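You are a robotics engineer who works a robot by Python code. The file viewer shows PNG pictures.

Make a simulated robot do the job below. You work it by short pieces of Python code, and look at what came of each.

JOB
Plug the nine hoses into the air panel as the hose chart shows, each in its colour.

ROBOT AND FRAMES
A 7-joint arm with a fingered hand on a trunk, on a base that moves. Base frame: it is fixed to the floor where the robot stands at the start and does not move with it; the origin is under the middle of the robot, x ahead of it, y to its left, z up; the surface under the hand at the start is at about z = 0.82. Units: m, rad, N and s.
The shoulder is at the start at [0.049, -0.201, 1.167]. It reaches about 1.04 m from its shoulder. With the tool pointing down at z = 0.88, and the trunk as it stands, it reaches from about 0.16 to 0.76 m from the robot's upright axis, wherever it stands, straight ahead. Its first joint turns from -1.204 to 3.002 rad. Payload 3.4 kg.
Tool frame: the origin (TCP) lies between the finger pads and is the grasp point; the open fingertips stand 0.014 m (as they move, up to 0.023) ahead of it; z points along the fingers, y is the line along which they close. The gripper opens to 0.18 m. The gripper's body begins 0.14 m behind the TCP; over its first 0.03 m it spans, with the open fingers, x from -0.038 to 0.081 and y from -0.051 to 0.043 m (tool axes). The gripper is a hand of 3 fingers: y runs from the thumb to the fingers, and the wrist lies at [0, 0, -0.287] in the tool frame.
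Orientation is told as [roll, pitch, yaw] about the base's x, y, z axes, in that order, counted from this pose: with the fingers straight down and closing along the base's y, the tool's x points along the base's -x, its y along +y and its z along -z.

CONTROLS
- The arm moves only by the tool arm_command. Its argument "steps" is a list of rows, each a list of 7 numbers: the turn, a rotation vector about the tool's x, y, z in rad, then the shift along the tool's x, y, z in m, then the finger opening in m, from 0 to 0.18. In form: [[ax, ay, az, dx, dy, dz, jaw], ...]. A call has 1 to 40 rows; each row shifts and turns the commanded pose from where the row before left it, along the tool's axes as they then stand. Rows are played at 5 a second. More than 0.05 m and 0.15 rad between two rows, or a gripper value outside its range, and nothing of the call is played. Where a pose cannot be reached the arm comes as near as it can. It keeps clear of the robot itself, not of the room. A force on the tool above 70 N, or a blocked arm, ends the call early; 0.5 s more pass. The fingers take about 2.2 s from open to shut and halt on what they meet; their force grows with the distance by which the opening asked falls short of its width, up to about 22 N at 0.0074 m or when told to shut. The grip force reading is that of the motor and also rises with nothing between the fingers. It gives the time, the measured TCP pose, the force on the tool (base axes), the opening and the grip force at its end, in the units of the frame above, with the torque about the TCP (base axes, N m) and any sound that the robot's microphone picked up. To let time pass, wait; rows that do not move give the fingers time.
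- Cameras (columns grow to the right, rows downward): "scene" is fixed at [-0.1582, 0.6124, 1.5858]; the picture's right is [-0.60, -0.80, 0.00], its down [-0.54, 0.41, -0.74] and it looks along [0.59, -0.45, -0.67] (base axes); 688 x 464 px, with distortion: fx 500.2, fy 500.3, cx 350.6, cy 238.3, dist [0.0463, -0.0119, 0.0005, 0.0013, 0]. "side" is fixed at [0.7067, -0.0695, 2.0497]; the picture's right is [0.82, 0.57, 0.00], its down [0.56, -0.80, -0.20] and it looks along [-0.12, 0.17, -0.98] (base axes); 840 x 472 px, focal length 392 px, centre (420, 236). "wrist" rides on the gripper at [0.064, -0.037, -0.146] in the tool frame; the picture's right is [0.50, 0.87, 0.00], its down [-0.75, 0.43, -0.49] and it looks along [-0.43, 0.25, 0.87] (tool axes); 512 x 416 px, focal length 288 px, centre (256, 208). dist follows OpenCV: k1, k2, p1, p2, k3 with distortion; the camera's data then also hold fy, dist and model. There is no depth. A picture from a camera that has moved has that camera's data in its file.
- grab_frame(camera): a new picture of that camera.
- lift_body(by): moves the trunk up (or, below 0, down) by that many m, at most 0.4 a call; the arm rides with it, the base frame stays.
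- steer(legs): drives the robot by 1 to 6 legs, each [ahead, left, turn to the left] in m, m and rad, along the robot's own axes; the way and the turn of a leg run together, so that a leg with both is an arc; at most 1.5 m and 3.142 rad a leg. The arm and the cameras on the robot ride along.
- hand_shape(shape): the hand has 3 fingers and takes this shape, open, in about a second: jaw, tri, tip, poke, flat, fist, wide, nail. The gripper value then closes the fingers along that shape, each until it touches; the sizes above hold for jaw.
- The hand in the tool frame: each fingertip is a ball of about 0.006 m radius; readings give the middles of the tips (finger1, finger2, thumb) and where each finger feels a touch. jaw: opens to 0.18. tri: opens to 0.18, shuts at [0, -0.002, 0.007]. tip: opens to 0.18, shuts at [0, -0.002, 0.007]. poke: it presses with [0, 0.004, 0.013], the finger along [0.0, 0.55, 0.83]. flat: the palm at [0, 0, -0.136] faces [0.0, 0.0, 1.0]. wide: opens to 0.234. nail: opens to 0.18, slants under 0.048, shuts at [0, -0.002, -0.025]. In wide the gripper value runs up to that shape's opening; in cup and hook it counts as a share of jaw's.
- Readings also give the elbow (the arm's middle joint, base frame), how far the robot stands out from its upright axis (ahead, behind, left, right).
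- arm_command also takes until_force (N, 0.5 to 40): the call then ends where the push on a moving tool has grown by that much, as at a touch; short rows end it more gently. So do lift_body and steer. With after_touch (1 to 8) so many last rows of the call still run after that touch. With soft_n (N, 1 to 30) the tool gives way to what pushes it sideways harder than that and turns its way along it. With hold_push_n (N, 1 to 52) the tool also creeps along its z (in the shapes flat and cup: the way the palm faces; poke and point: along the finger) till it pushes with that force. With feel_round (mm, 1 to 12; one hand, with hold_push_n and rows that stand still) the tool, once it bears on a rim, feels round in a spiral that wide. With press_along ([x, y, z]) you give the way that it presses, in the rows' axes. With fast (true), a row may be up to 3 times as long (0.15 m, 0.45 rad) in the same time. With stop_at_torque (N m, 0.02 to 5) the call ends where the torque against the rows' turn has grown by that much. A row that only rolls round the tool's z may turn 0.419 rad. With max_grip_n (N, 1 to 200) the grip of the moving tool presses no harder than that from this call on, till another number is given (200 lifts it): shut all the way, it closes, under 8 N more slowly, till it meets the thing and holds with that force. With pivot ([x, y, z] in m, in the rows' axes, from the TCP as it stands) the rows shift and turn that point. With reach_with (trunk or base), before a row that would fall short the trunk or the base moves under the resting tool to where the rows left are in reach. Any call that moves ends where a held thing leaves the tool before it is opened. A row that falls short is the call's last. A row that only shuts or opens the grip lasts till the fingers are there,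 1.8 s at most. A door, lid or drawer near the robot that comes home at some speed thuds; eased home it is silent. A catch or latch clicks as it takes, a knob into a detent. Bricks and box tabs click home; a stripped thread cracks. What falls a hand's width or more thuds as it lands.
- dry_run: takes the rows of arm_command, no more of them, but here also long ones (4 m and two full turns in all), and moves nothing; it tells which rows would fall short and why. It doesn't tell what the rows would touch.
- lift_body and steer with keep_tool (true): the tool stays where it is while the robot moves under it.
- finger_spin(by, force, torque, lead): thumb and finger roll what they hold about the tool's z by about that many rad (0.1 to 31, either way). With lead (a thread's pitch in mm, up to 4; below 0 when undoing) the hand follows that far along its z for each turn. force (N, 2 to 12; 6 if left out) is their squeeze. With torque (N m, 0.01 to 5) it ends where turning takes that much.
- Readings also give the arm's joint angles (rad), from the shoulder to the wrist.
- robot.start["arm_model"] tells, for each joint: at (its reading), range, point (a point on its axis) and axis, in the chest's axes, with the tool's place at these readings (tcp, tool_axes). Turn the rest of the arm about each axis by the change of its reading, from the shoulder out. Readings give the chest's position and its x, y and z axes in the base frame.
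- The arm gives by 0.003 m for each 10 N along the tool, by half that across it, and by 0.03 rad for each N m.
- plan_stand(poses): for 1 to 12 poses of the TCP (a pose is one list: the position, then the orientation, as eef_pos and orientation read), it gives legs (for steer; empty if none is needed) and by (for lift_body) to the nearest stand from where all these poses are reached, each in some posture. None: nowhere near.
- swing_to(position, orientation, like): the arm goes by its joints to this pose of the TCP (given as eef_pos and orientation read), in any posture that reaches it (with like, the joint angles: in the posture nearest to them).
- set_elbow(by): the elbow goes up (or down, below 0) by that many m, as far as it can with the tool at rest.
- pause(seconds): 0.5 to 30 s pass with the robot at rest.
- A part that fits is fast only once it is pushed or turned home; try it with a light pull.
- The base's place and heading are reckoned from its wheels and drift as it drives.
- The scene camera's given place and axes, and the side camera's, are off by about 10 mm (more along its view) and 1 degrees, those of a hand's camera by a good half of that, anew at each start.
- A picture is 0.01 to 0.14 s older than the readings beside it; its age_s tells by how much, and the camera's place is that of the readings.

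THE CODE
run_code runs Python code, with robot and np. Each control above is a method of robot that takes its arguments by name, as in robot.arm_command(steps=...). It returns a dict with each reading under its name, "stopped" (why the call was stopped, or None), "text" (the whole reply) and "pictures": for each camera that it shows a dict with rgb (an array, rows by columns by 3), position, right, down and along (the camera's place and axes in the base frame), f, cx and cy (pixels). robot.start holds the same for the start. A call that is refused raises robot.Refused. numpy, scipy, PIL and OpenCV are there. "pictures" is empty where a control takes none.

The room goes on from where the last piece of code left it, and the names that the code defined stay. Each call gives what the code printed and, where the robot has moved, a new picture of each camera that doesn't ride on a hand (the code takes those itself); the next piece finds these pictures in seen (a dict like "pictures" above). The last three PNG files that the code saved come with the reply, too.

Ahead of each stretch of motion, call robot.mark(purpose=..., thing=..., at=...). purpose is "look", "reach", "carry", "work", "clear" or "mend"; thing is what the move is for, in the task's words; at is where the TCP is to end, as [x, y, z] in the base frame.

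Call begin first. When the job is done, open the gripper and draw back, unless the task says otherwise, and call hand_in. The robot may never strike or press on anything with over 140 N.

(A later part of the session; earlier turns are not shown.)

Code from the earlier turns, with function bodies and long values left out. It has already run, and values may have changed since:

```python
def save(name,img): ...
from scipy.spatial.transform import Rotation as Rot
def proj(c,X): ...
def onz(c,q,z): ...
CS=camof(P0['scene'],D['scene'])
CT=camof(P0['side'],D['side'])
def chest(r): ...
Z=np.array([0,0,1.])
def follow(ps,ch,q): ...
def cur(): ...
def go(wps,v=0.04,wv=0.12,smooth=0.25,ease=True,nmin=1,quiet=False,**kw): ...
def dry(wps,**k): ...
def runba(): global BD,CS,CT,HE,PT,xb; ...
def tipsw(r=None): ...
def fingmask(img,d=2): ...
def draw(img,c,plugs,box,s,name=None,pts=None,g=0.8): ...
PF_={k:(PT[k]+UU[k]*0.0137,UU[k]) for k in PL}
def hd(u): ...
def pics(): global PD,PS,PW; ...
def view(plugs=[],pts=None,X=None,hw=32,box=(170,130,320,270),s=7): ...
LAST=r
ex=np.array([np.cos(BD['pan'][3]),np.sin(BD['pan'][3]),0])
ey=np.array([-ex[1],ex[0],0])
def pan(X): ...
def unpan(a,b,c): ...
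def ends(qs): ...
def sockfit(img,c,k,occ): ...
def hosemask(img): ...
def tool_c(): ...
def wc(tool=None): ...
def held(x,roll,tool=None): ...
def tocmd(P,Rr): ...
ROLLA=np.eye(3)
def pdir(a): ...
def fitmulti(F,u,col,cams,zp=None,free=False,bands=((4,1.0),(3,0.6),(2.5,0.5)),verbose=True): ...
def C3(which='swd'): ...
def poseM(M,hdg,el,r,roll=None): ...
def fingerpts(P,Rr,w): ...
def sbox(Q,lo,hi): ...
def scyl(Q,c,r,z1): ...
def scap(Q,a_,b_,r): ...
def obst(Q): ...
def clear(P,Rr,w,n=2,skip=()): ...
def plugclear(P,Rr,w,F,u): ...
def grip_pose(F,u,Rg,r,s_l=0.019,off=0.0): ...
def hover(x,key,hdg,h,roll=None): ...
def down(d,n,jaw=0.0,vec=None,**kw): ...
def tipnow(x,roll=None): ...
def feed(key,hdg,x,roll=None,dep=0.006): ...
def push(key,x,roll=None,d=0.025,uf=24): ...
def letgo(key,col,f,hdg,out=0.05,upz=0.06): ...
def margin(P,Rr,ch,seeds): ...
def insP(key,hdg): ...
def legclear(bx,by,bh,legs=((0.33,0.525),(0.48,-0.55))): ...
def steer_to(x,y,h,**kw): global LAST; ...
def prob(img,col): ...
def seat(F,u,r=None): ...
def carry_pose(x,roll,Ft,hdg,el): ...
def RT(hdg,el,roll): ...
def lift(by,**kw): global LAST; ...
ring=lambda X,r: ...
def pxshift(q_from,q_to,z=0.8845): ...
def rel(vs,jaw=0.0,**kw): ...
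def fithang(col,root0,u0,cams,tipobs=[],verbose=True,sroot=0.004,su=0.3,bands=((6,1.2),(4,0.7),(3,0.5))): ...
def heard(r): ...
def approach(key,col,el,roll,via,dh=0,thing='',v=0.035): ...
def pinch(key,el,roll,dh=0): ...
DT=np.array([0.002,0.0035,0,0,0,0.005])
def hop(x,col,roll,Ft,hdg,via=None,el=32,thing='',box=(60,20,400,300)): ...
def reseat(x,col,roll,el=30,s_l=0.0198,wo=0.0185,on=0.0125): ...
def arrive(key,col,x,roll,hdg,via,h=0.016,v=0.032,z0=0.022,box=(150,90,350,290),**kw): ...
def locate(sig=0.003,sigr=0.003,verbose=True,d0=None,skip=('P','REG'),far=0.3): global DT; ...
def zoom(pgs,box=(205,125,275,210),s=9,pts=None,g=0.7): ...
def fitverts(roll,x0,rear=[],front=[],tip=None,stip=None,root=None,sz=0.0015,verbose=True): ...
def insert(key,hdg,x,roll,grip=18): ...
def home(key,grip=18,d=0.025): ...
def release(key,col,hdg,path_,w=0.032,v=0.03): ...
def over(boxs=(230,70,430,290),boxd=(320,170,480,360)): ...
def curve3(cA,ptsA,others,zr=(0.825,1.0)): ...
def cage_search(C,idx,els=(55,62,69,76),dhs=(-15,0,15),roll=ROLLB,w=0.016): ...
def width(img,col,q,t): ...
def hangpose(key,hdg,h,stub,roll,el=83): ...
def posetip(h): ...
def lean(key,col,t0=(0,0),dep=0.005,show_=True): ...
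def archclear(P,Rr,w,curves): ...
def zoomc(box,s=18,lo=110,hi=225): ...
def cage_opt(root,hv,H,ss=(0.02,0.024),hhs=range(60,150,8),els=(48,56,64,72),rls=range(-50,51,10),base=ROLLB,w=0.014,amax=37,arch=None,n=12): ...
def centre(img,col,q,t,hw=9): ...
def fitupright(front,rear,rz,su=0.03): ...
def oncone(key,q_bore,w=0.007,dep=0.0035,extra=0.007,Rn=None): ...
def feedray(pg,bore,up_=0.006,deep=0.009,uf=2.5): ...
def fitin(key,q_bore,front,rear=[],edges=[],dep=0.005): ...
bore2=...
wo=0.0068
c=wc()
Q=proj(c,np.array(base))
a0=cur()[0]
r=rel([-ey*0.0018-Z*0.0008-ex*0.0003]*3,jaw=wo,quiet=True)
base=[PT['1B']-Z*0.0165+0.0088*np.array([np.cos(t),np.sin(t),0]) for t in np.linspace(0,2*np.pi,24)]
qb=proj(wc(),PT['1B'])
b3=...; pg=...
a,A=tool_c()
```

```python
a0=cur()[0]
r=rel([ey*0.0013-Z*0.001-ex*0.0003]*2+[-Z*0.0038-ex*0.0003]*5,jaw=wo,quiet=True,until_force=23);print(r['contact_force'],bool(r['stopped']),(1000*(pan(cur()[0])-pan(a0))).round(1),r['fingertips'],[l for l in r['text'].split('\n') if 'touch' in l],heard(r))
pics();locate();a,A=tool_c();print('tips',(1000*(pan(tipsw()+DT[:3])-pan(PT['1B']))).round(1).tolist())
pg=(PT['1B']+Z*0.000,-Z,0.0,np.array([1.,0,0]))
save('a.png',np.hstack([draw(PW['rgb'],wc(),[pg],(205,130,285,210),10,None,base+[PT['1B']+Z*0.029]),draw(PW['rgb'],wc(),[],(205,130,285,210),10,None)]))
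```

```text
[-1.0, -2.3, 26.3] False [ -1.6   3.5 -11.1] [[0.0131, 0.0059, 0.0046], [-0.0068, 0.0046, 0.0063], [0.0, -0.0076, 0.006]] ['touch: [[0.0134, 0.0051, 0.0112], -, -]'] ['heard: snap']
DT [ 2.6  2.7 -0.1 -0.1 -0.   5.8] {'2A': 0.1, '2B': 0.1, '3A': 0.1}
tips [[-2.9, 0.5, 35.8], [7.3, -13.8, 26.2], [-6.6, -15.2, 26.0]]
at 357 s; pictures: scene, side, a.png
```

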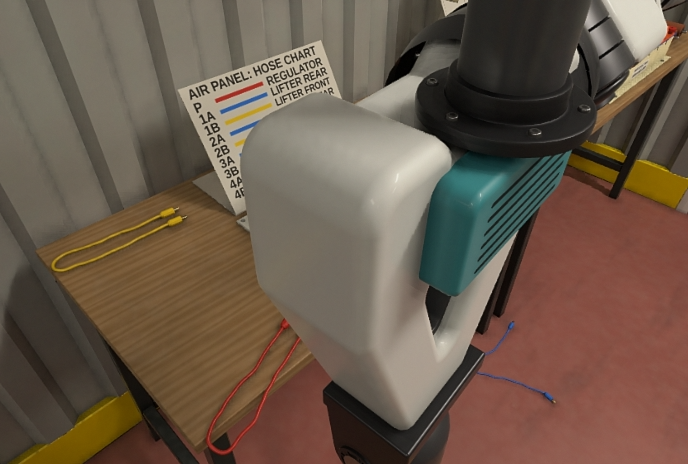

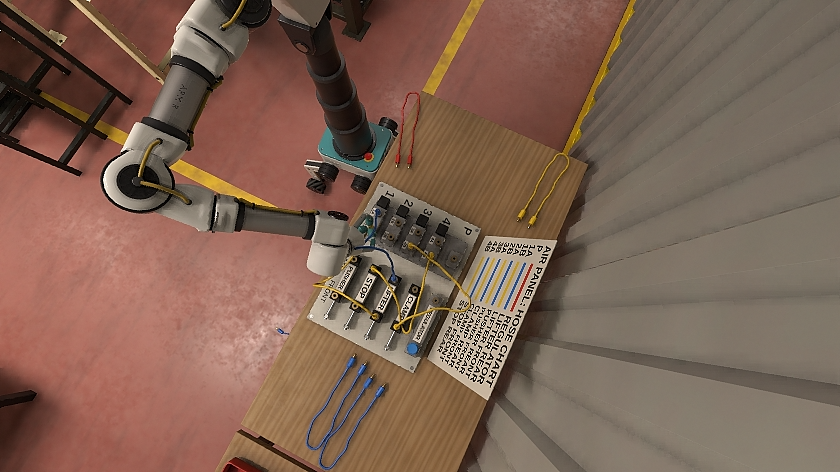

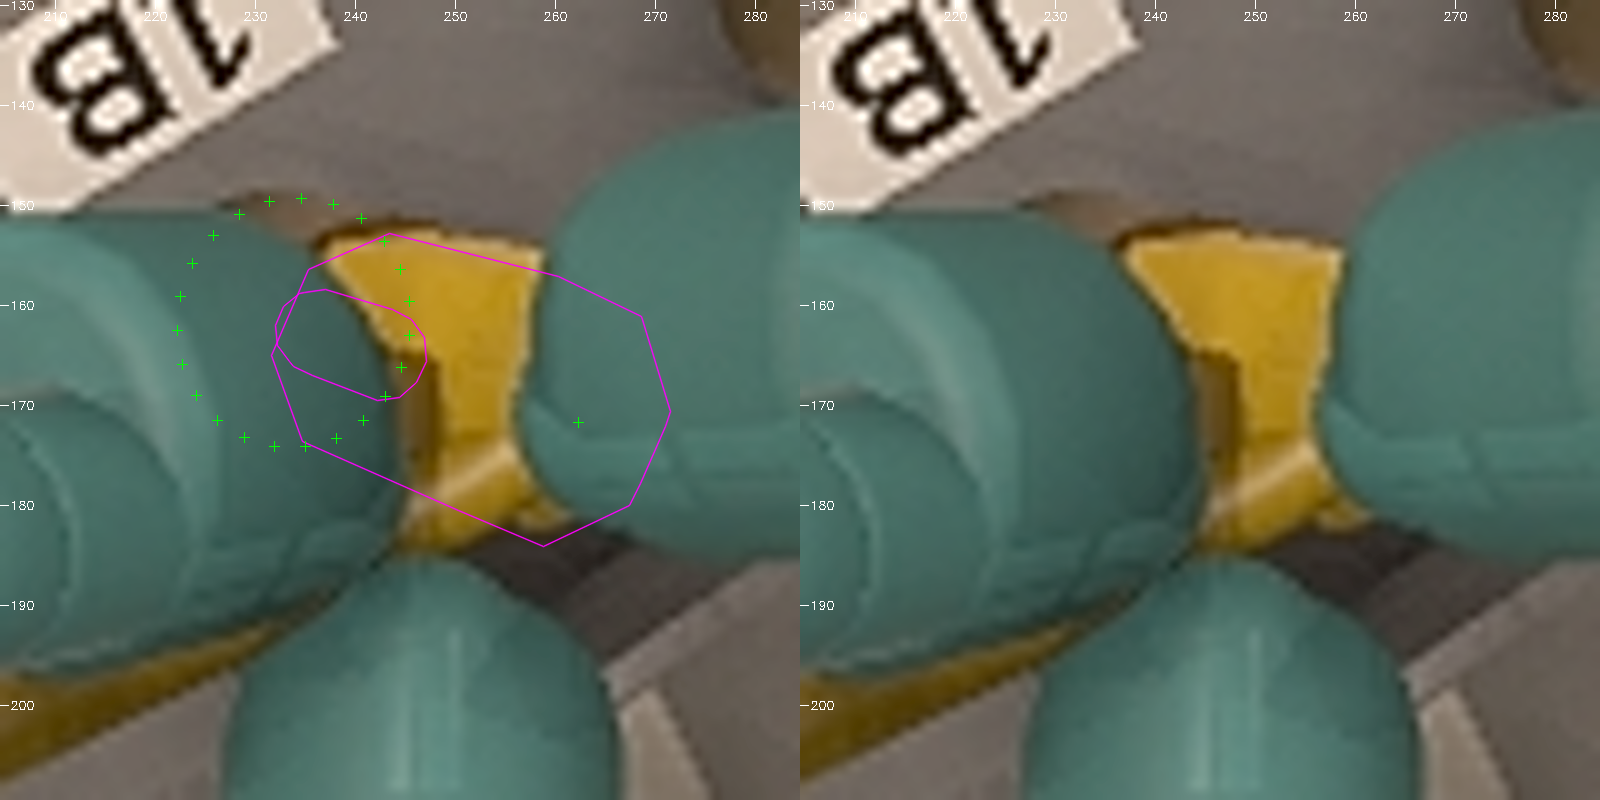

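```python
a0=cur()[0]+Z*0.004
Fr,ur=PF_['Rb'];Pr,Rr_=tocmd(*poseM(Fr-ur*0.019+Z*0.006,-69,42,0.021,ROLLA))
pth=[(unpan(-0.035,-0.045,0.98)-a0,None),(unpan(-0.03,0.03,0.995)-a0,RT(-105,122,ROLLA)),(unpan(0.05,0.11,0.995)-a0,RT(-95,100,ROLLA)),(unpan(0.05,0.18,0.99)-a0,RT(-80,65,ROLLA)),(Pr+Z*0.15-ur*0.012-a0,Rr_)]
w=[(a0+p,cur()[1] if R_ is None else R_,0.03) for p,R_ in pth]
r=dry(w,v=0.035)
for o in follow([cur()]+[p[:2] for p in w],chest(LAST),np.array(LAST['joint angles'])): print(o)
```

```text
24 every row is in reach
fingertips at the last pose, as now bent (base frame): [[0.367, 0.347, 0.976], [0.386, 0.354, 0.976], [0.383, 0.345, 0.986]]
(array([ 0.77,  1.78, -1.31,  2.13,  1.97, -0.9 , -0.43]), np.float64(0.0), np.float64(0.39), array([ 0.14, -0.16,  1.45]))
(array([ 0.76,  1.83, -1.37,  2.36,  1.8 , -0.62, -0.97]), np.float64(0.0), np.float64(0.16), array([ 0.12, -0.16,  1.46]))
(array([ 0.8 ,  1.31, -1.15,  2.36,  1.28, -1.31, -0.4 ]), np.float64(0.0), np.float64(0.11), array([ 0.26, -0.11,  1.33]))
(array([ 1.59,  0.64, -2.11,  2.31,  1.24, -1.62,  0.06]), np.float64(0.0), np.float64(0.13), array([0.44, 0.09, 1.4 ]))
(array([ 1.68,  0.03, -2.32,  2.28,  1.49, -1.71,  0.4 ]), np.float64(0.0), np.float64(0.19), array([0.45, 0.32, 1.43]))
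at 357 s; pictures: scene, side
```

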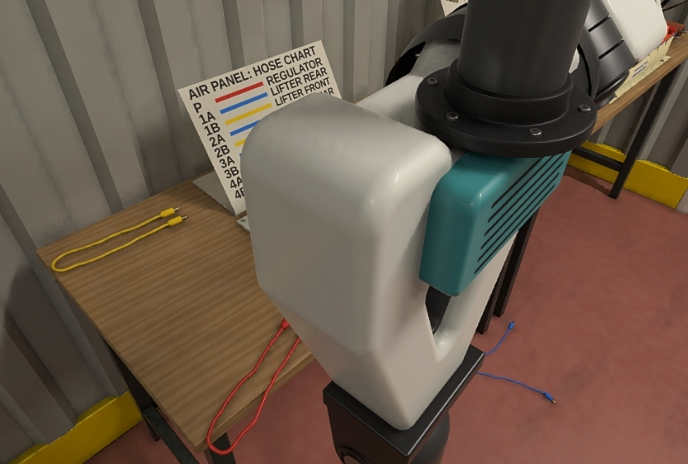

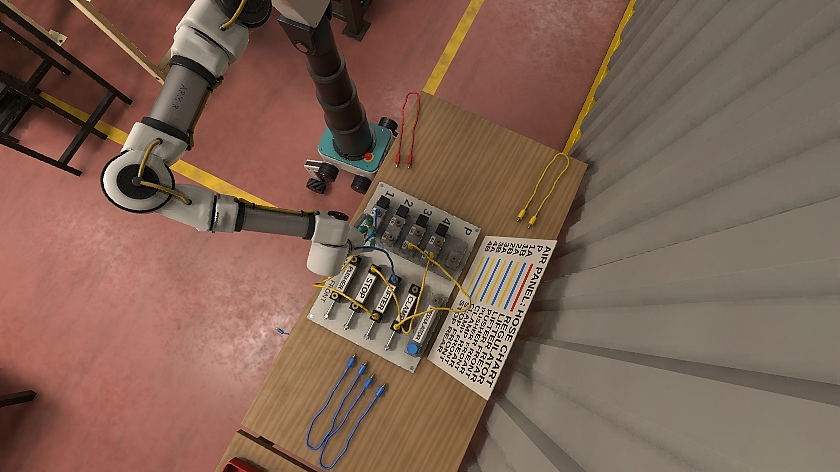

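```python
release('1B','Y',170,pth,w=0.03,v=0.035)
robot.mark(purpose='reach',thing='red hose plug',at=[float(v) for v in Pr])
r=lift(-0.11);print(r['joint angles'])
pics();over(boxd=(300,130,490,350))
F,u=fitmulti(Fr,ur,'R',C3('w'),bands=((6,1.4),(4,1.0),(3,0.6),(2.5,0.5)));PF_['Rb']=(F,u)
draw(PW['rgb'],wc(),[(F,u)],(130,70,370,300),4,'w.png')
```

```text
eased [0.2, -1.0, 4.6] []
[-0.5, 0.3, 0.0] None []
lift [0.379, 0.3533, 0.887] [-0.835, 0.0, 0.502] [0.0253, 0.4177, 1.2913] None 0.0304 0.0
[1.478, 0.192, -2.133, 2.307, 1.389, -2.011, 0.403]
F [0.002  0.2067 0.8302] hdg(panel) -70.3 pitch -0.0 rms [('w', 457, 0.2)]
at 368 s; pictures: scene, side, a.png, w.png
```

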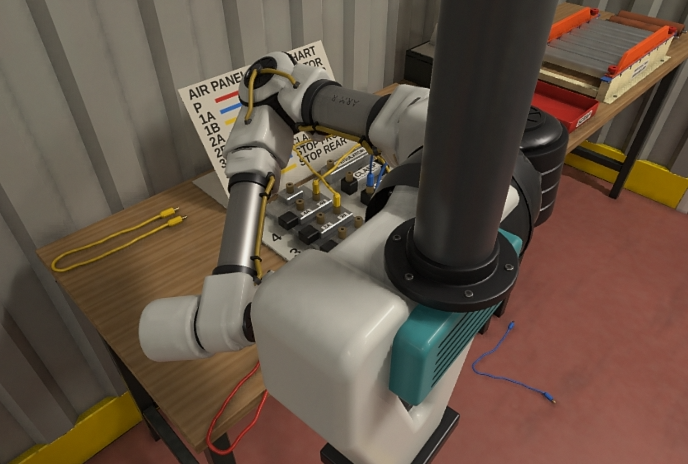

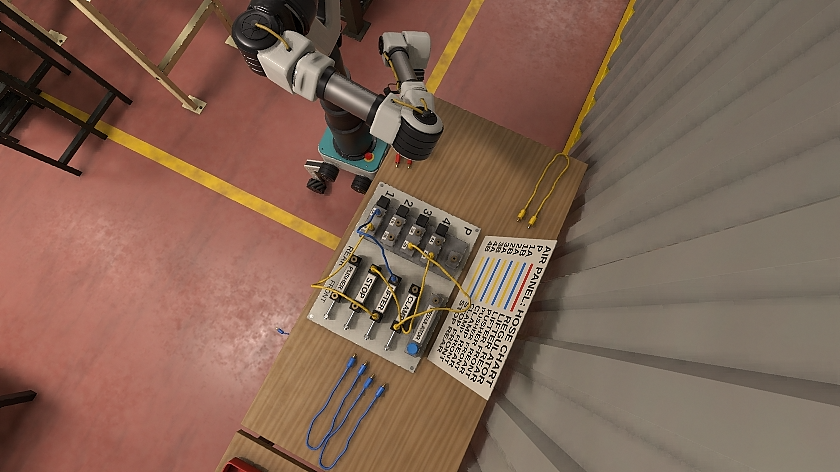

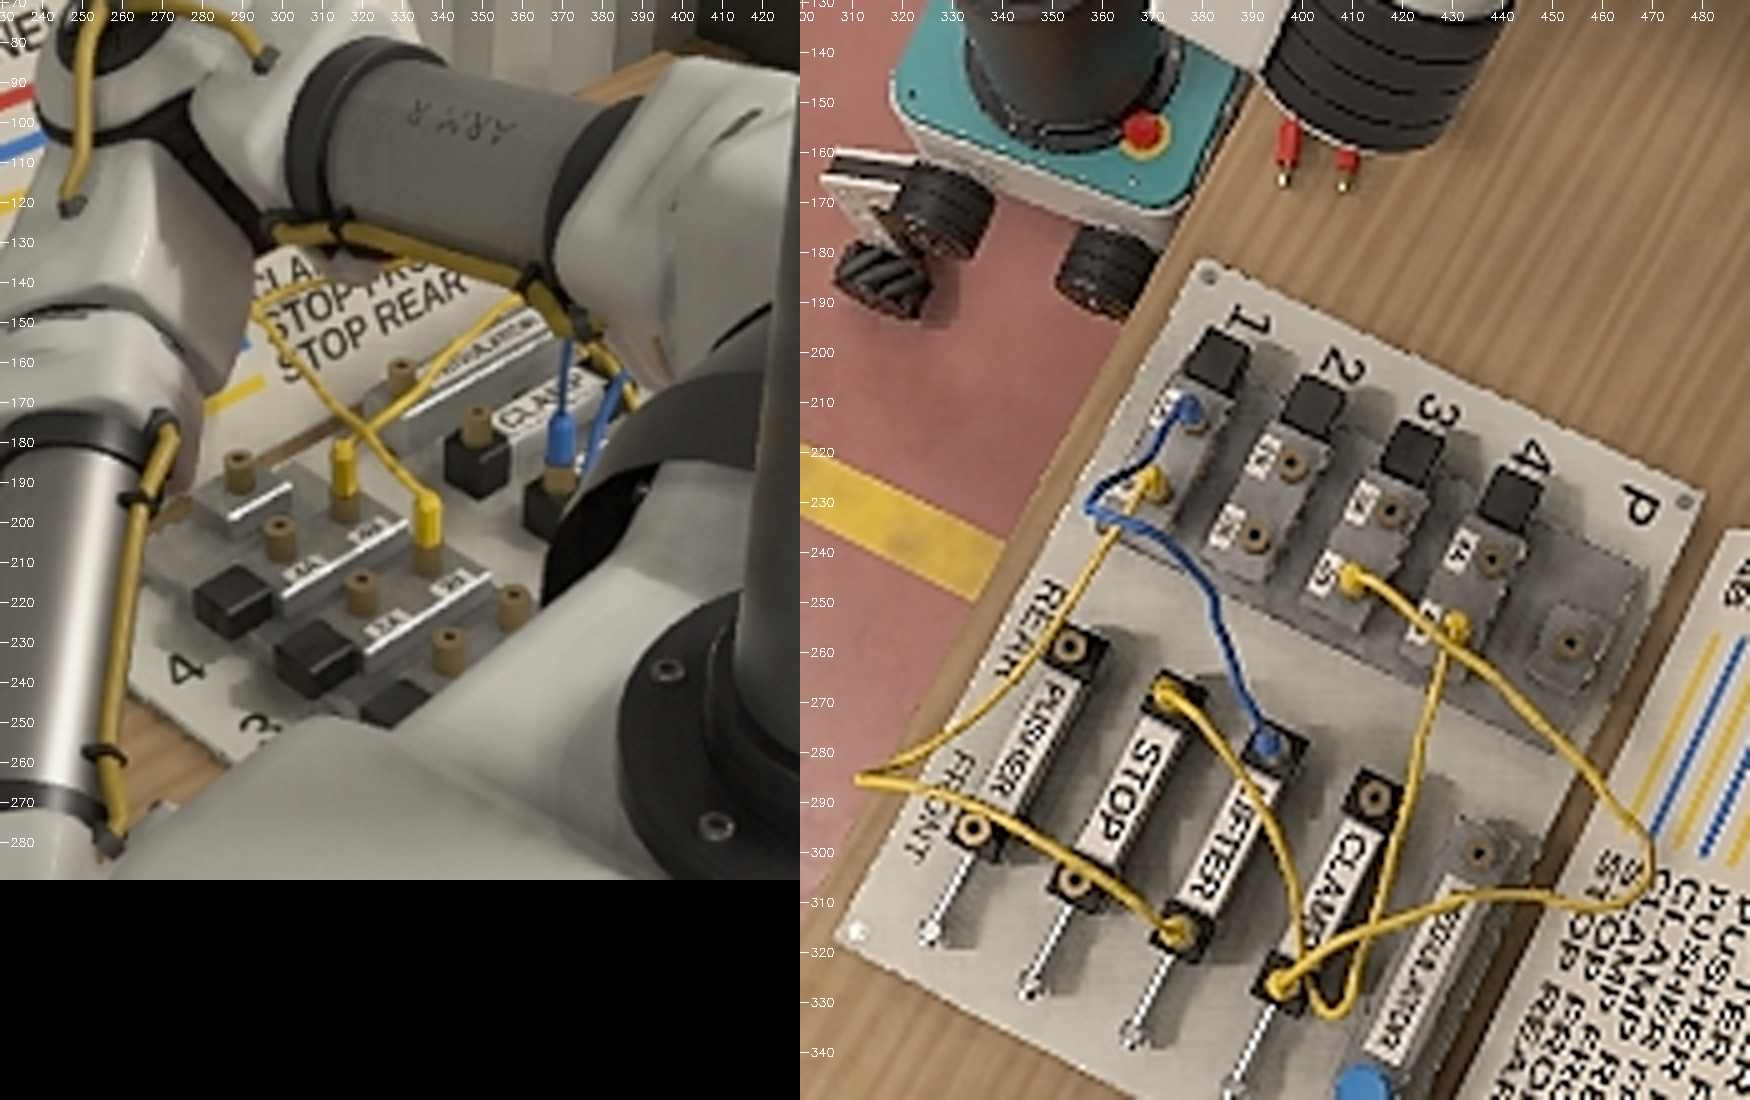

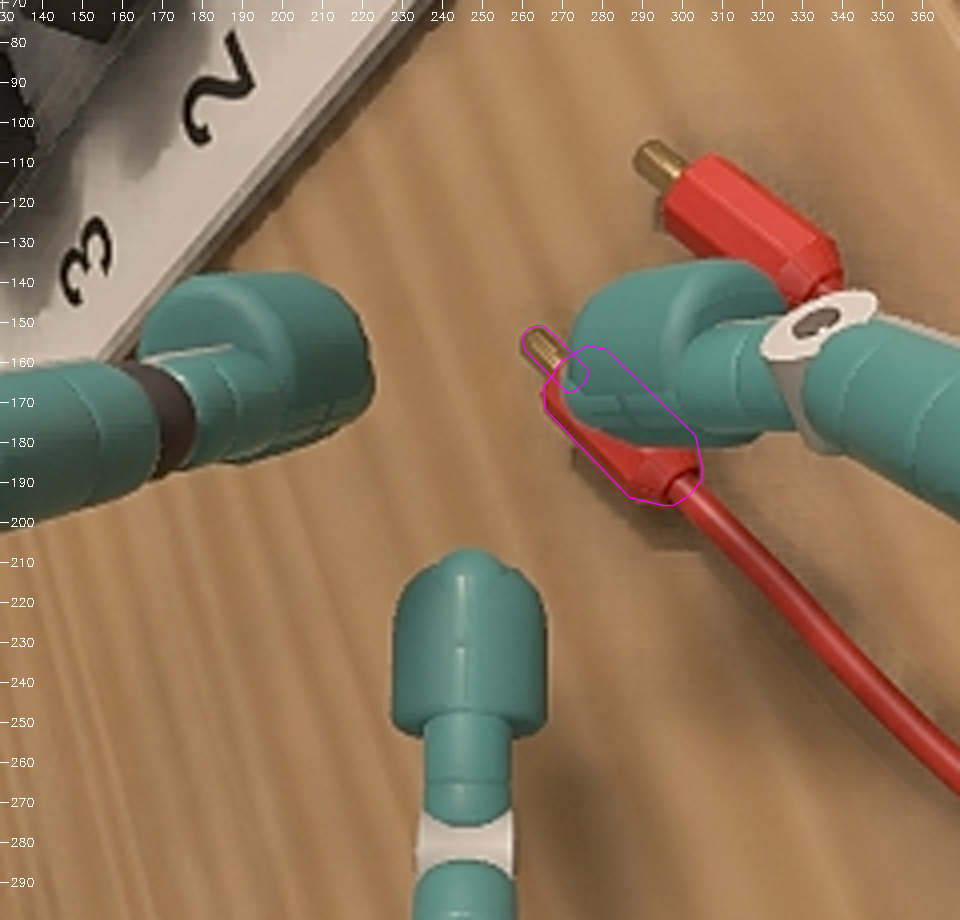

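```python
col='R';roll=ROLLA
F,u=PF_['Rb'];hh=hd(u)-hd(ex)
P1,R1=tocmd(*poseM(F-u*0.019+Z*0.006,hh,42,0.021,roll))
w=[(P1,R1,0.03)];r=dry(w,v=0.02);assert 'every row' in r['text']
r=go(w,v=0.02,quiet=True);print('err',(1000*(cur()[0]-P1)).round(1),Rot.from_matrix(cur()[1]@R1.T).as_rotvec().round(3),r['joint angles'])
pics();F2,u2=fitmulti(F,u,col,C3('w'),bands=((6,1.4),(4,1.0),(3,0.6),(2.5,0.5)));print('  moved',(1000*(pan(F2)-pan(F))).round(1));PF_['Rb']=(F2,u2)
view([(F2,u2)],X=F,hw=30,box=(180,110,330,250),s=4)
if np.linalg.norm(F2-F)<0.004:
    xh=pinch('Rb',42,roll)
    xh=hop(xh,col,roll,unpan(0.075,0.0975,0.841),-84,thing='red hose plug to the plate edge for a firm grip')
```

```text
5 every row is in reach
fingertips at the last pose, as now bent (base frame): [[0.367, 0.335, 0.836], [0.4, 0.352, 0.836], [0.394, 0.324, 0.859]]
err [ 0.  -0.5 -0.2] [-0.003 -0.     0.003] [1.525, 0.14, -2.281, 2.257, 1.36, -1.854, 0.408]
F [0.0027 0.2079 0.8302] hdg(panel) -69.0 pitch 0.0 rms [('w', 946, 0.15)]
  moved [ 0.6  1.2 -0. ]
down F [0.2, -0.2, 3.5]
  s [17.9 18.4  3.8] d [  4.2   3.3 -12.8] lat [ 12.7 -13.4  -1.4]
pinch 0.016 3.7 [0.9, 0.2, 0.9] ['touch: [[0.007, 0.0049, 0.0067], [-0.0074, 0.005, 0.0064], [-0.0008, -0.0065, 0.0093]]']
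  s [17.7 17.8  7.4] d [  2.7   2.3 -10. ] lat [ 11.9 -12.1  -0.1]
9 every row is in reach
fingertips at the last pose, as now bent (base frame): [[0.465, 0.243, 0.836], [0.489, 0.249, 0.836], [0.478, 0.24, 0.85]]
hop 0.016 3.9 [0.2, 0.2, 1.2] [-0.1  0.7  0.8]
x mm [ 0.5 -8.3 21.8] al,yaw,spin [ 41.1   3.5 -13.3] tip [  1.4 -18.1  33.1] sil 0.3 349 tipres [] [] d [12.8 11.2 12.3] stations [19.6 21.4 12.1]
  s [19.6 21.3 12.1] d [  0.6  -0.1 -12.3] lat [ 12.8 -11.2   0.3]
[0.0752 0.0951 0.8397] hdg -87 pitch 9
at 374 s; pictures: scene, side, b.png, a.png
```

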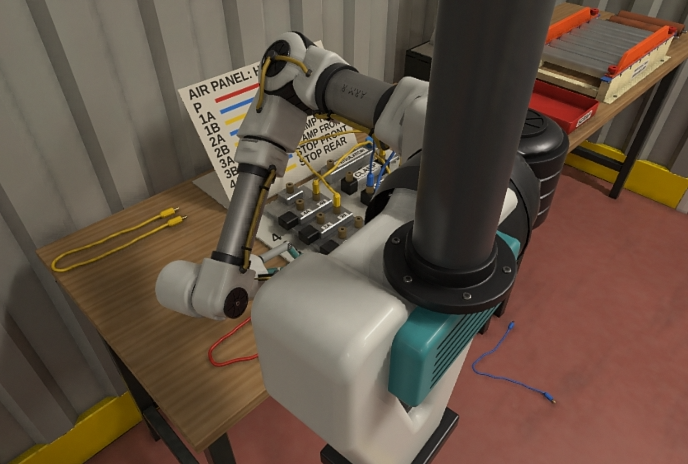

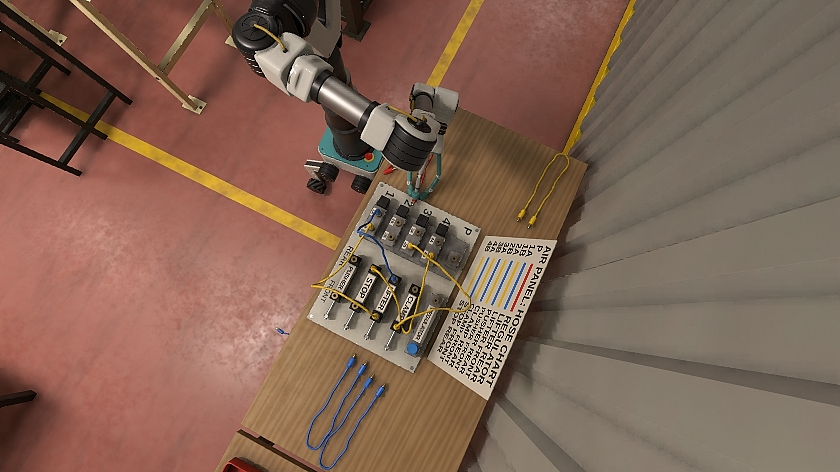

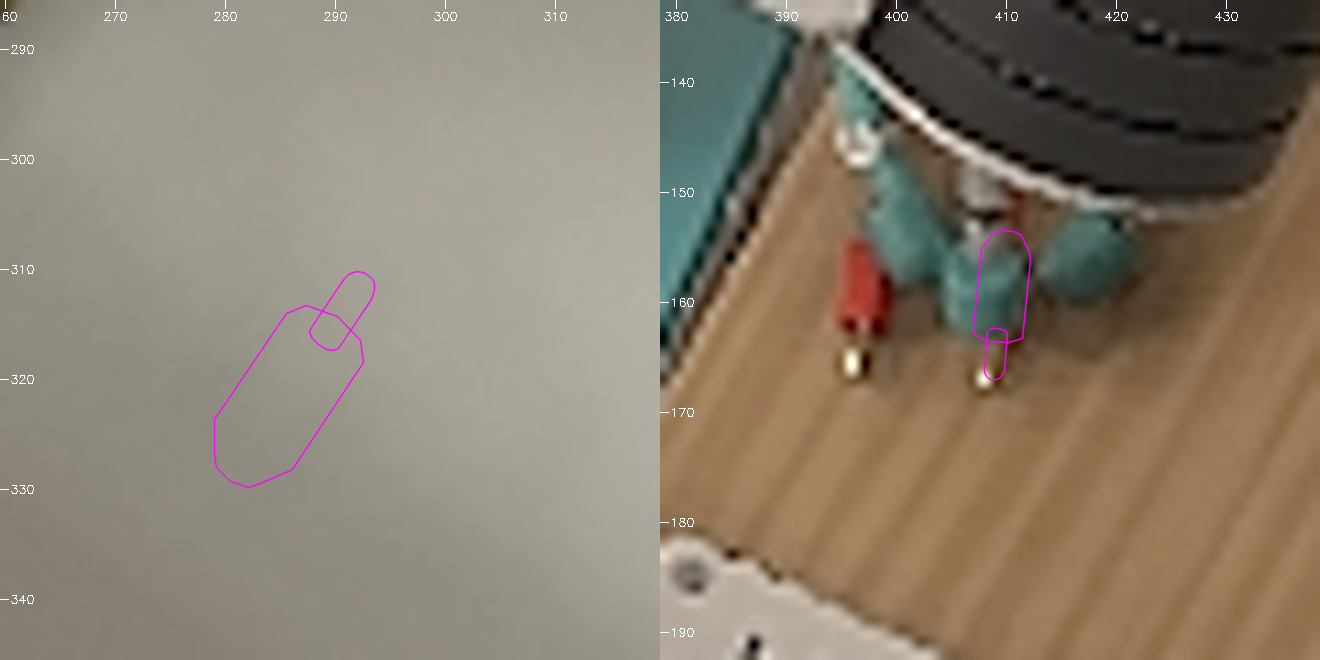

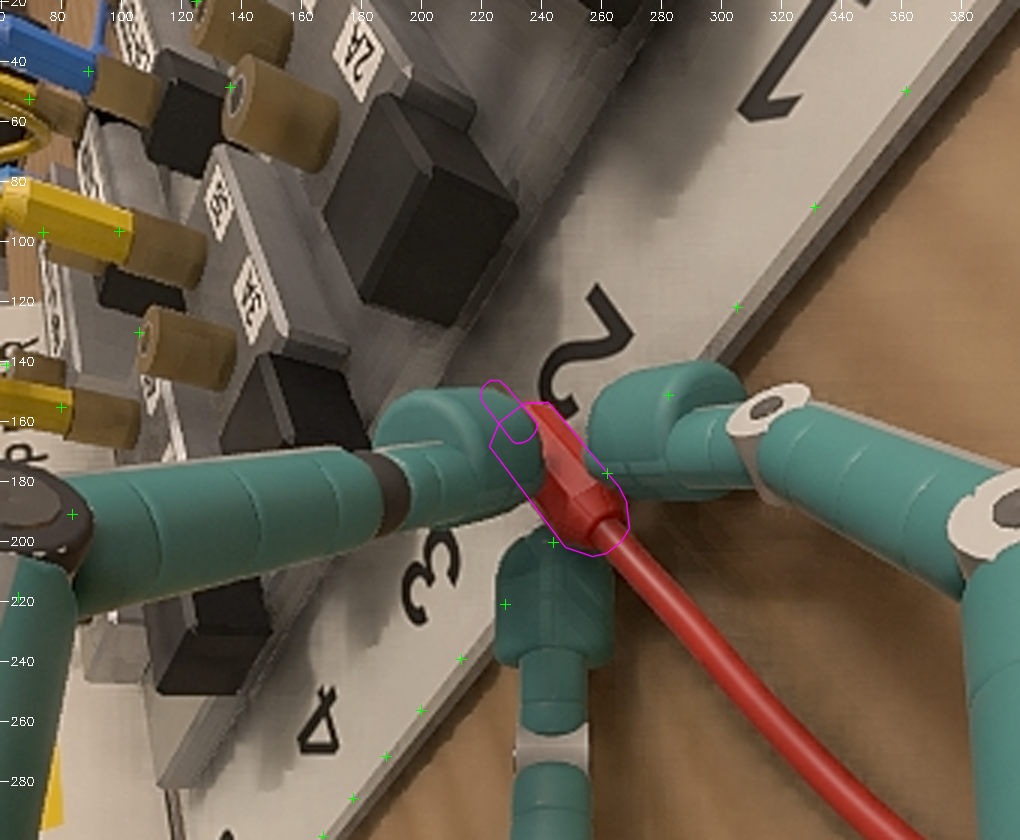

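```python
xh=reseat(xh,col,roll)
save('c.png',np.hstack([draw(PD['rgb'],CT,[],(365,130,445,215),9,None),draw(PD['rgb'],CT,[],(405,235,490,320),9,None,[PT['P'],PT['REG'],PT['CR'],PT['4A']])]))
ys=[(337.5,193.8),(325,180),(312,166),(300,154),(293,148),(300,142),(320,136),(345,131),(365,130.5),(378,136),(382.5,146)]
yd=[(410.4,245.5),(420,251),(432,260),(447,273),(460,286),(469,297),(470,306),(463,311),(450,309.5),(433,308),(415,314),(396,326)]
Cy=curve3(CS,np.array(ys),[(CT,np.array(yd))],zr=(0.9,1.1));print(np.c_[pan(Cy[:,:3]),Cy[:,3]].round(3))
print({k:pan(PT[k]).round(4) for k in ('P','REG','4A','CR')})
```

```text
sunk F [-1.7, 0.4, 5.9]
  s [20.9 20.7 10.8] d [  6.4   6.8 -10.1] lat [ 12.8 -13.5   0.7]
  s [20.9 20.9 10.1] d [10.1  8.4 -9.3] lat [  9.9 -10.3   0. ]
['touch: [[0.0076, 0.003, 0.008], [-0.0062, 0.0038, 0.0054], [0.0, -0.0117, 0.0084]]'] [[0.0101, 0.0063, 0.0074], [-0.0101, 0.0051, 0.0063], [0.0, -0.0157, 0.0069]]
x mm [-1.7 -8.5 26.2] al,yaw,spin [ 14.7  -5.  -12.1] tip [ -2.9 -12.3  40.7] sil 0.21 317 tipres [] [] d [12.4 11.3 11.6] stations [22.9 22.1 17.5]
  s [23.  22.1 17.6] d [  7.5   6.6 -11.6] lat [ 9.9 -9.2  0.6]
[[0.0104, 0.004, 0.0068], [-0.0087, 0.0039, 0.0059], [0.0001, -0.0153, 0.0064]] 9.5 ['touch: [[0.0069, 0.0009, 0.0066], [-0.0058, 0.0012, 0.0059], [0.0009, -0.0121, 0.0067]]']
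[[ 0.137 -0.055  0.911  0.749]
 [ 0.181 -0.059  0.924  0.119]
 [ 0.24  -0.073  0.927  0.077]
 [ 0.305 -0.092  0.921  0.094]
 [ 0.357 -0.114  0.905  0.041]
 [ 0.365 -0.144  0.907  0.054]
 [ 0.215 -0.079  1.014  0.096]
 [ 0.261 -0.203  0.957  0.103]
 [ 0.229 -0.24   0.957  0.18 ]
 [ 0.211 -0.269  0.937  0.204]
 [ 0.203 -0.279  0.908  0.658]]
{'P': array([ 0.2723, -0.025 ,  0.8845]), 'REG': array([ 0.2723, -0.1604,  0.8845]), '4A': array([0.2042, 0.    , 0.8845]), 'CR': array([ 0.2042, -0.1604,  0.8845])}
at 378 s; pictures: scene, side, a.png, b.png, c.png
```

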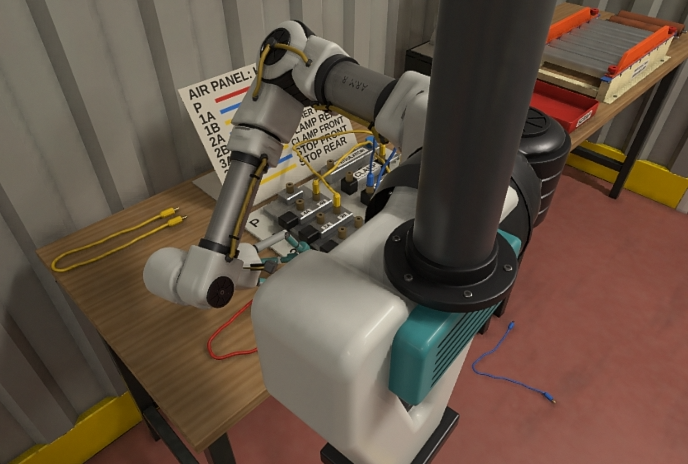

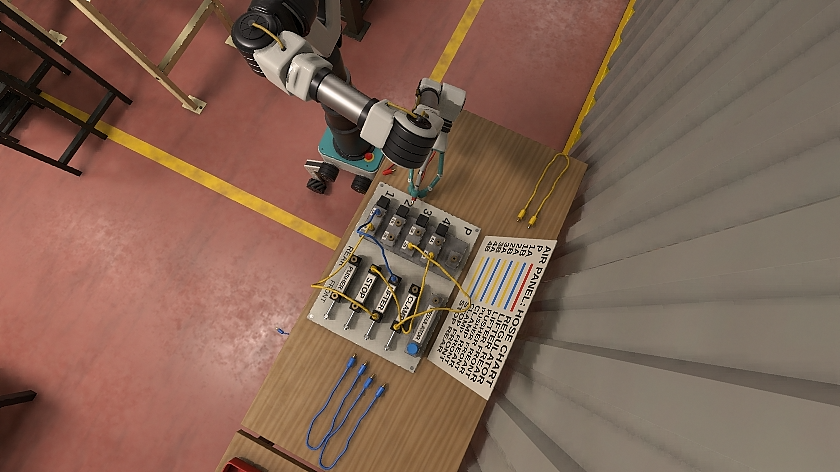

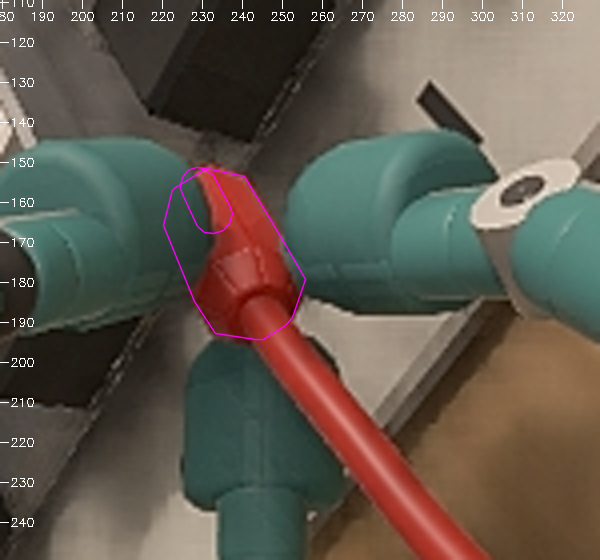

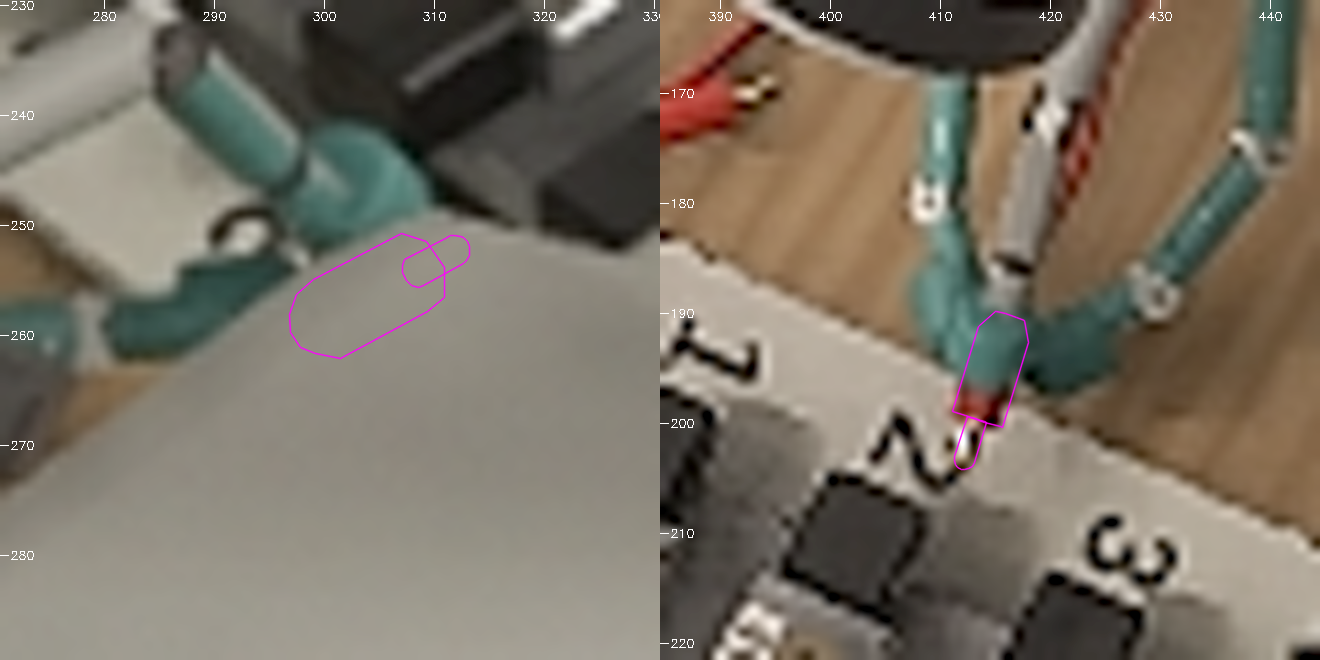

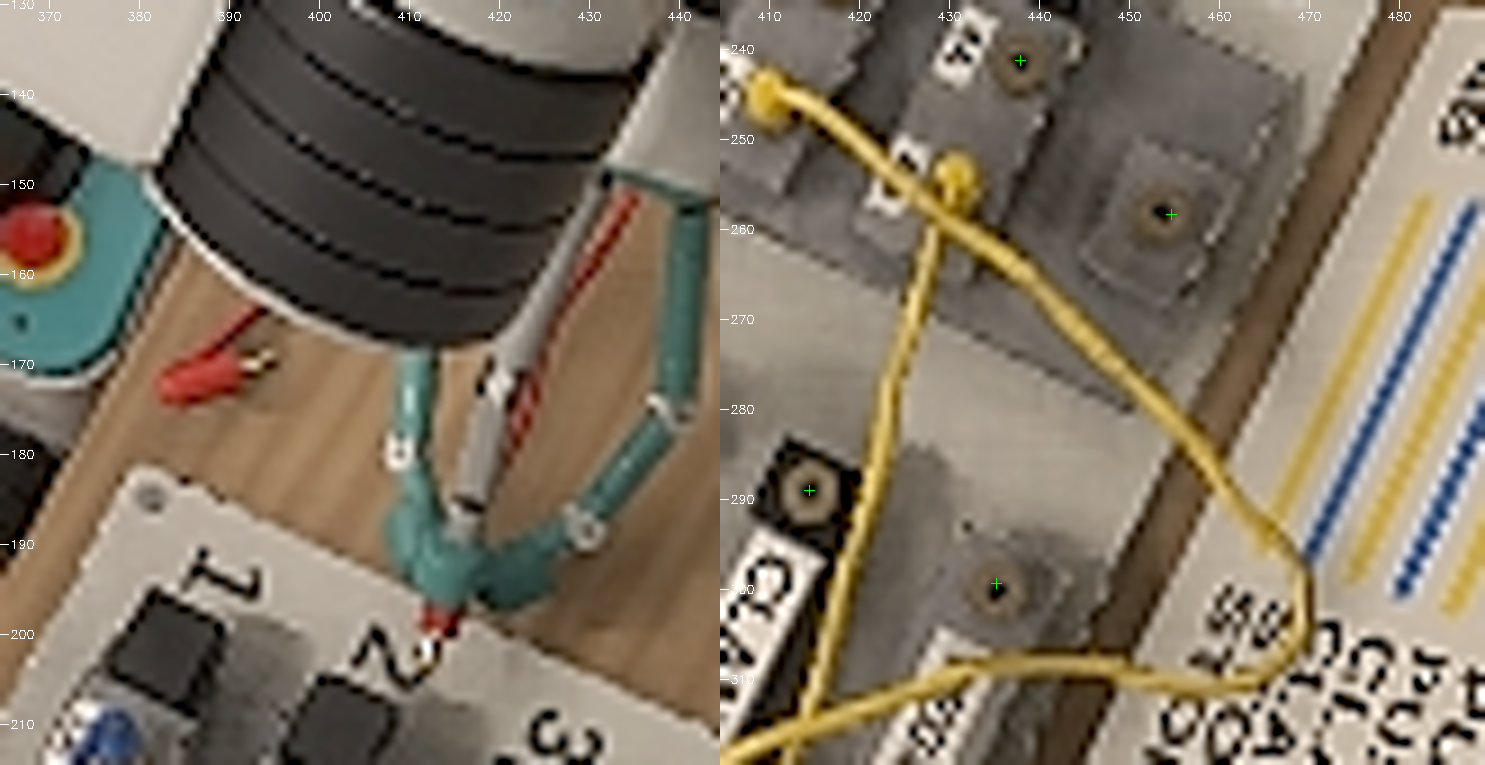

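```python
via=[(unpan(0.10,0.12,0.945),RT(-84,45,roll),0),(unpan(0.19,0.05,0.995),RT(-84,78,roll),0),(unpan(0.255,-0.07,1.005),RT(-85,100,roll),0)]
xh=arrive('REG',col,xh,roll,-85,via,z0=0.025)
o=sockfit(PW['rgb'],wc(),'REG',fingmask(PW['rgb'],1)|hosemask(PW['rgb']));print(o,proj(wc(),PT['REG']))
zoom([held(xh,roll)],pts=[PT['REG']],box=(205,115,275,205))
```

```text
20 every row is in reach
fingertips at the last pose, as now bent (base frame): [[0.705, 0.006, 0.939], [0.723, 0.01, 0.938], [0.718, -0.009, 0.933]]
clear (40.2, 'REG', 'th', 0)
None [0.1, -0.5, 0.9] [[0.0093, 0.0032, 0.0062], [-0.0076, 0.0047, 0.0071], [0.0008, -0.0137, 0.0059]] 8.5 ['touch: [[0.0058, 0.0021, 0.0065], [-0.0065, 0.0036, 0.0061], [0.0007, -0.0097, 0.0067]]']
DT [ 3.8  3.6  0.   0.  -0.   5.7] {'CR': 0.0}
x mm [-0.8 -7.  27.2] al,yaw,spin [ 13.4   0.2 -48.9] tip [ -0.8 -10.5  41.8] sil 0.2 351 tipres [] [] d [11.4  9.5 11.6] stations [22.8 22.3 19.2]
tip off [ 0.6  2.7 15.5]
[220.934 141.515] [224.1753 141.4152]
at 384 s; pictures: scene, side, b.png, a.png
```

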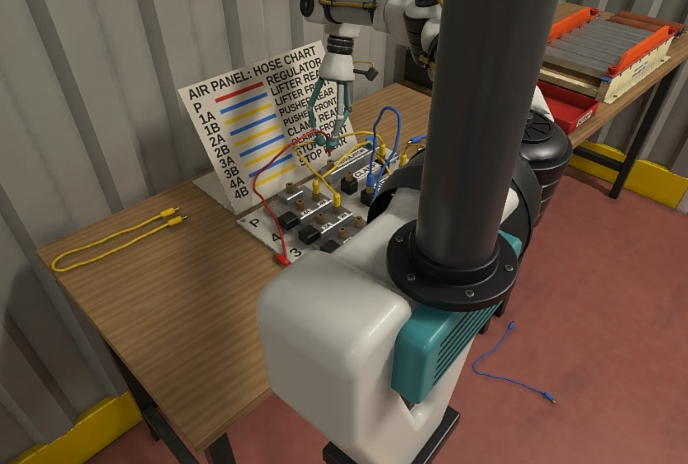

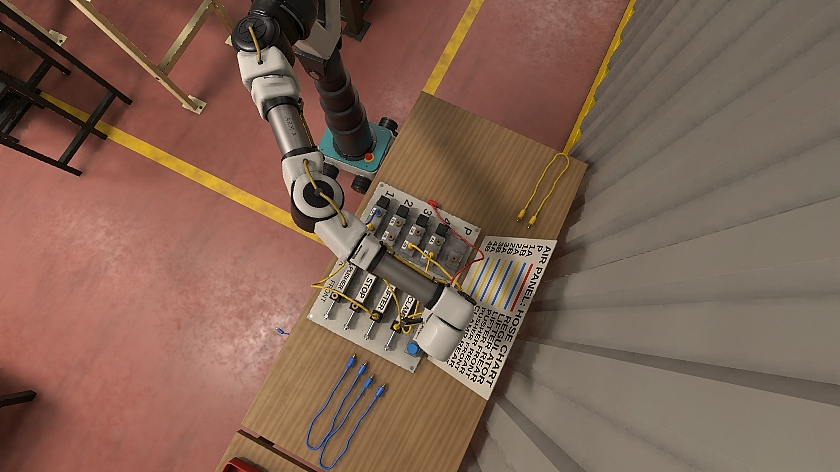

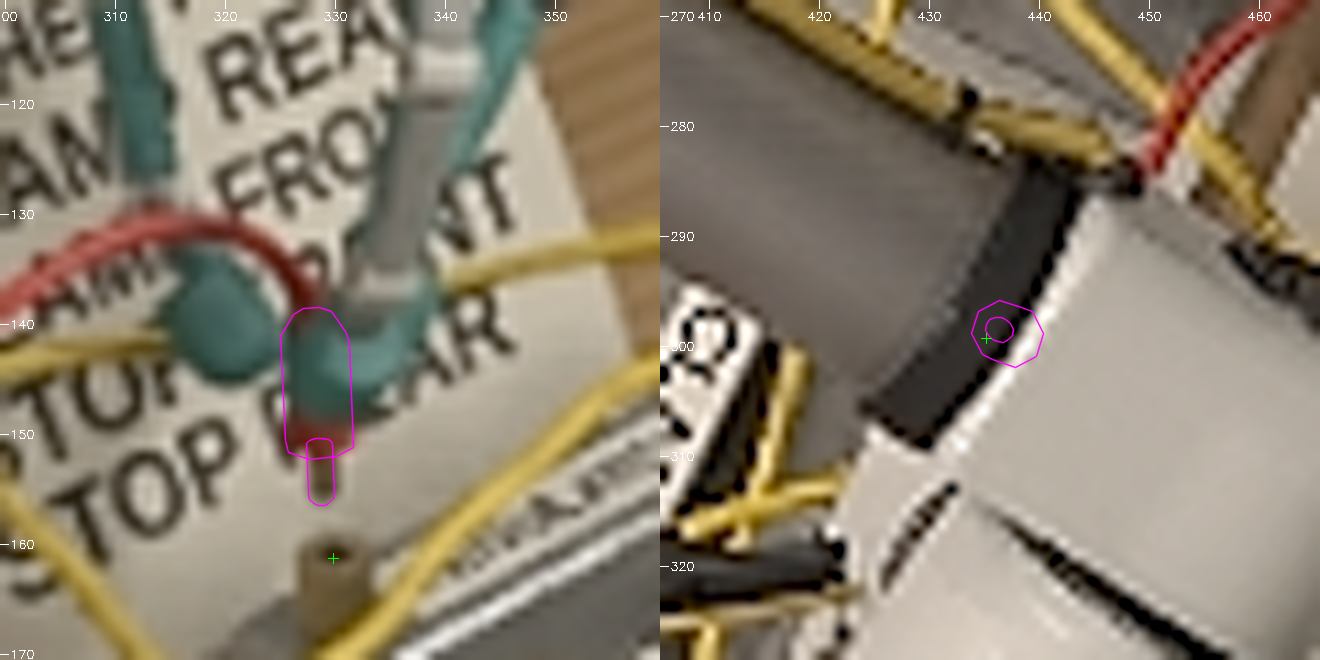

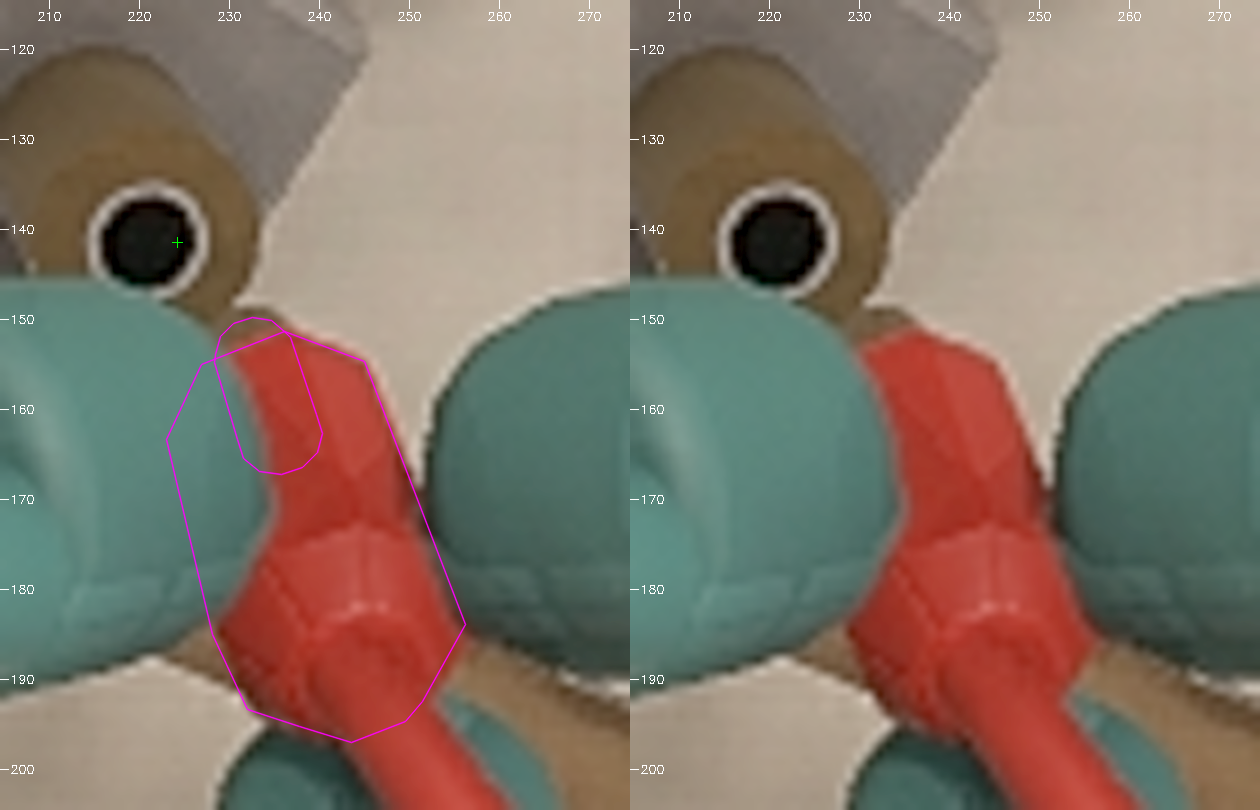

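```python
t_=ends([(wc(),o),(CS,(329.6,160.7))]);print(pan(t_[0]),t_[1])
PT['REG']=onz(wc(),o,0.8845);print(pan(PT['REG']),proj(CS,PT['REG']))
xh=fitverts(roll,np.array([0,-0.007,0.0265,np.radians(14),0,0]),rear=[(228.4,184.3),(234.8,175.8),(245.2,172.8),(256,185.2)],front=[(236.2,151.0),(245.0,154.5)],tip=np.array([233.0,153.3]),stip=np.array([328.7,155.2]))
print('tip off',(1000*(pan(tipnow(xh,roll))-pan(PT['REG']))).round(1))
zoom([held(xh,roll)],pts=[PT['REG']],box=(205,115,275,205))
ok=insert('REG',-85,xh,roll);print(ok)
pics();draw(PW['rgb'],wc(),[held(xh,roll)],(205,115,275,205),9,'b.png',[PT['REG']])
```

```text
[ 0.2739 -0.1621  0.8845] [np.float64(0.0005655892543187964), np.float64(0.0005655892543189311)]
[ 0.2734 -0.1624  0.8845] [330.0442 160.815 ]
x [-0.2 -7.6 26. ] [14.9  0.7  1.5] tip(tool) [ -0.1 -11.5  40.5] res [[0.5, 0.1, -1.0, -0.0, -0.5, -0.5, 0.5, 0.0], [1.1, -0.0, 0.3, 0.8], [-1.5, -0.2], [1.1, 0.3], [], [-0.1, -1.3, -0.2]] stations [21.8 21.5 17.8]
tip off [-1.1  3.3 16.5]
fed 1.9 mm [0.4, 0.3, 2.9] True []
False
at 386 s; pictures: scene, side, a.png, b.png
```

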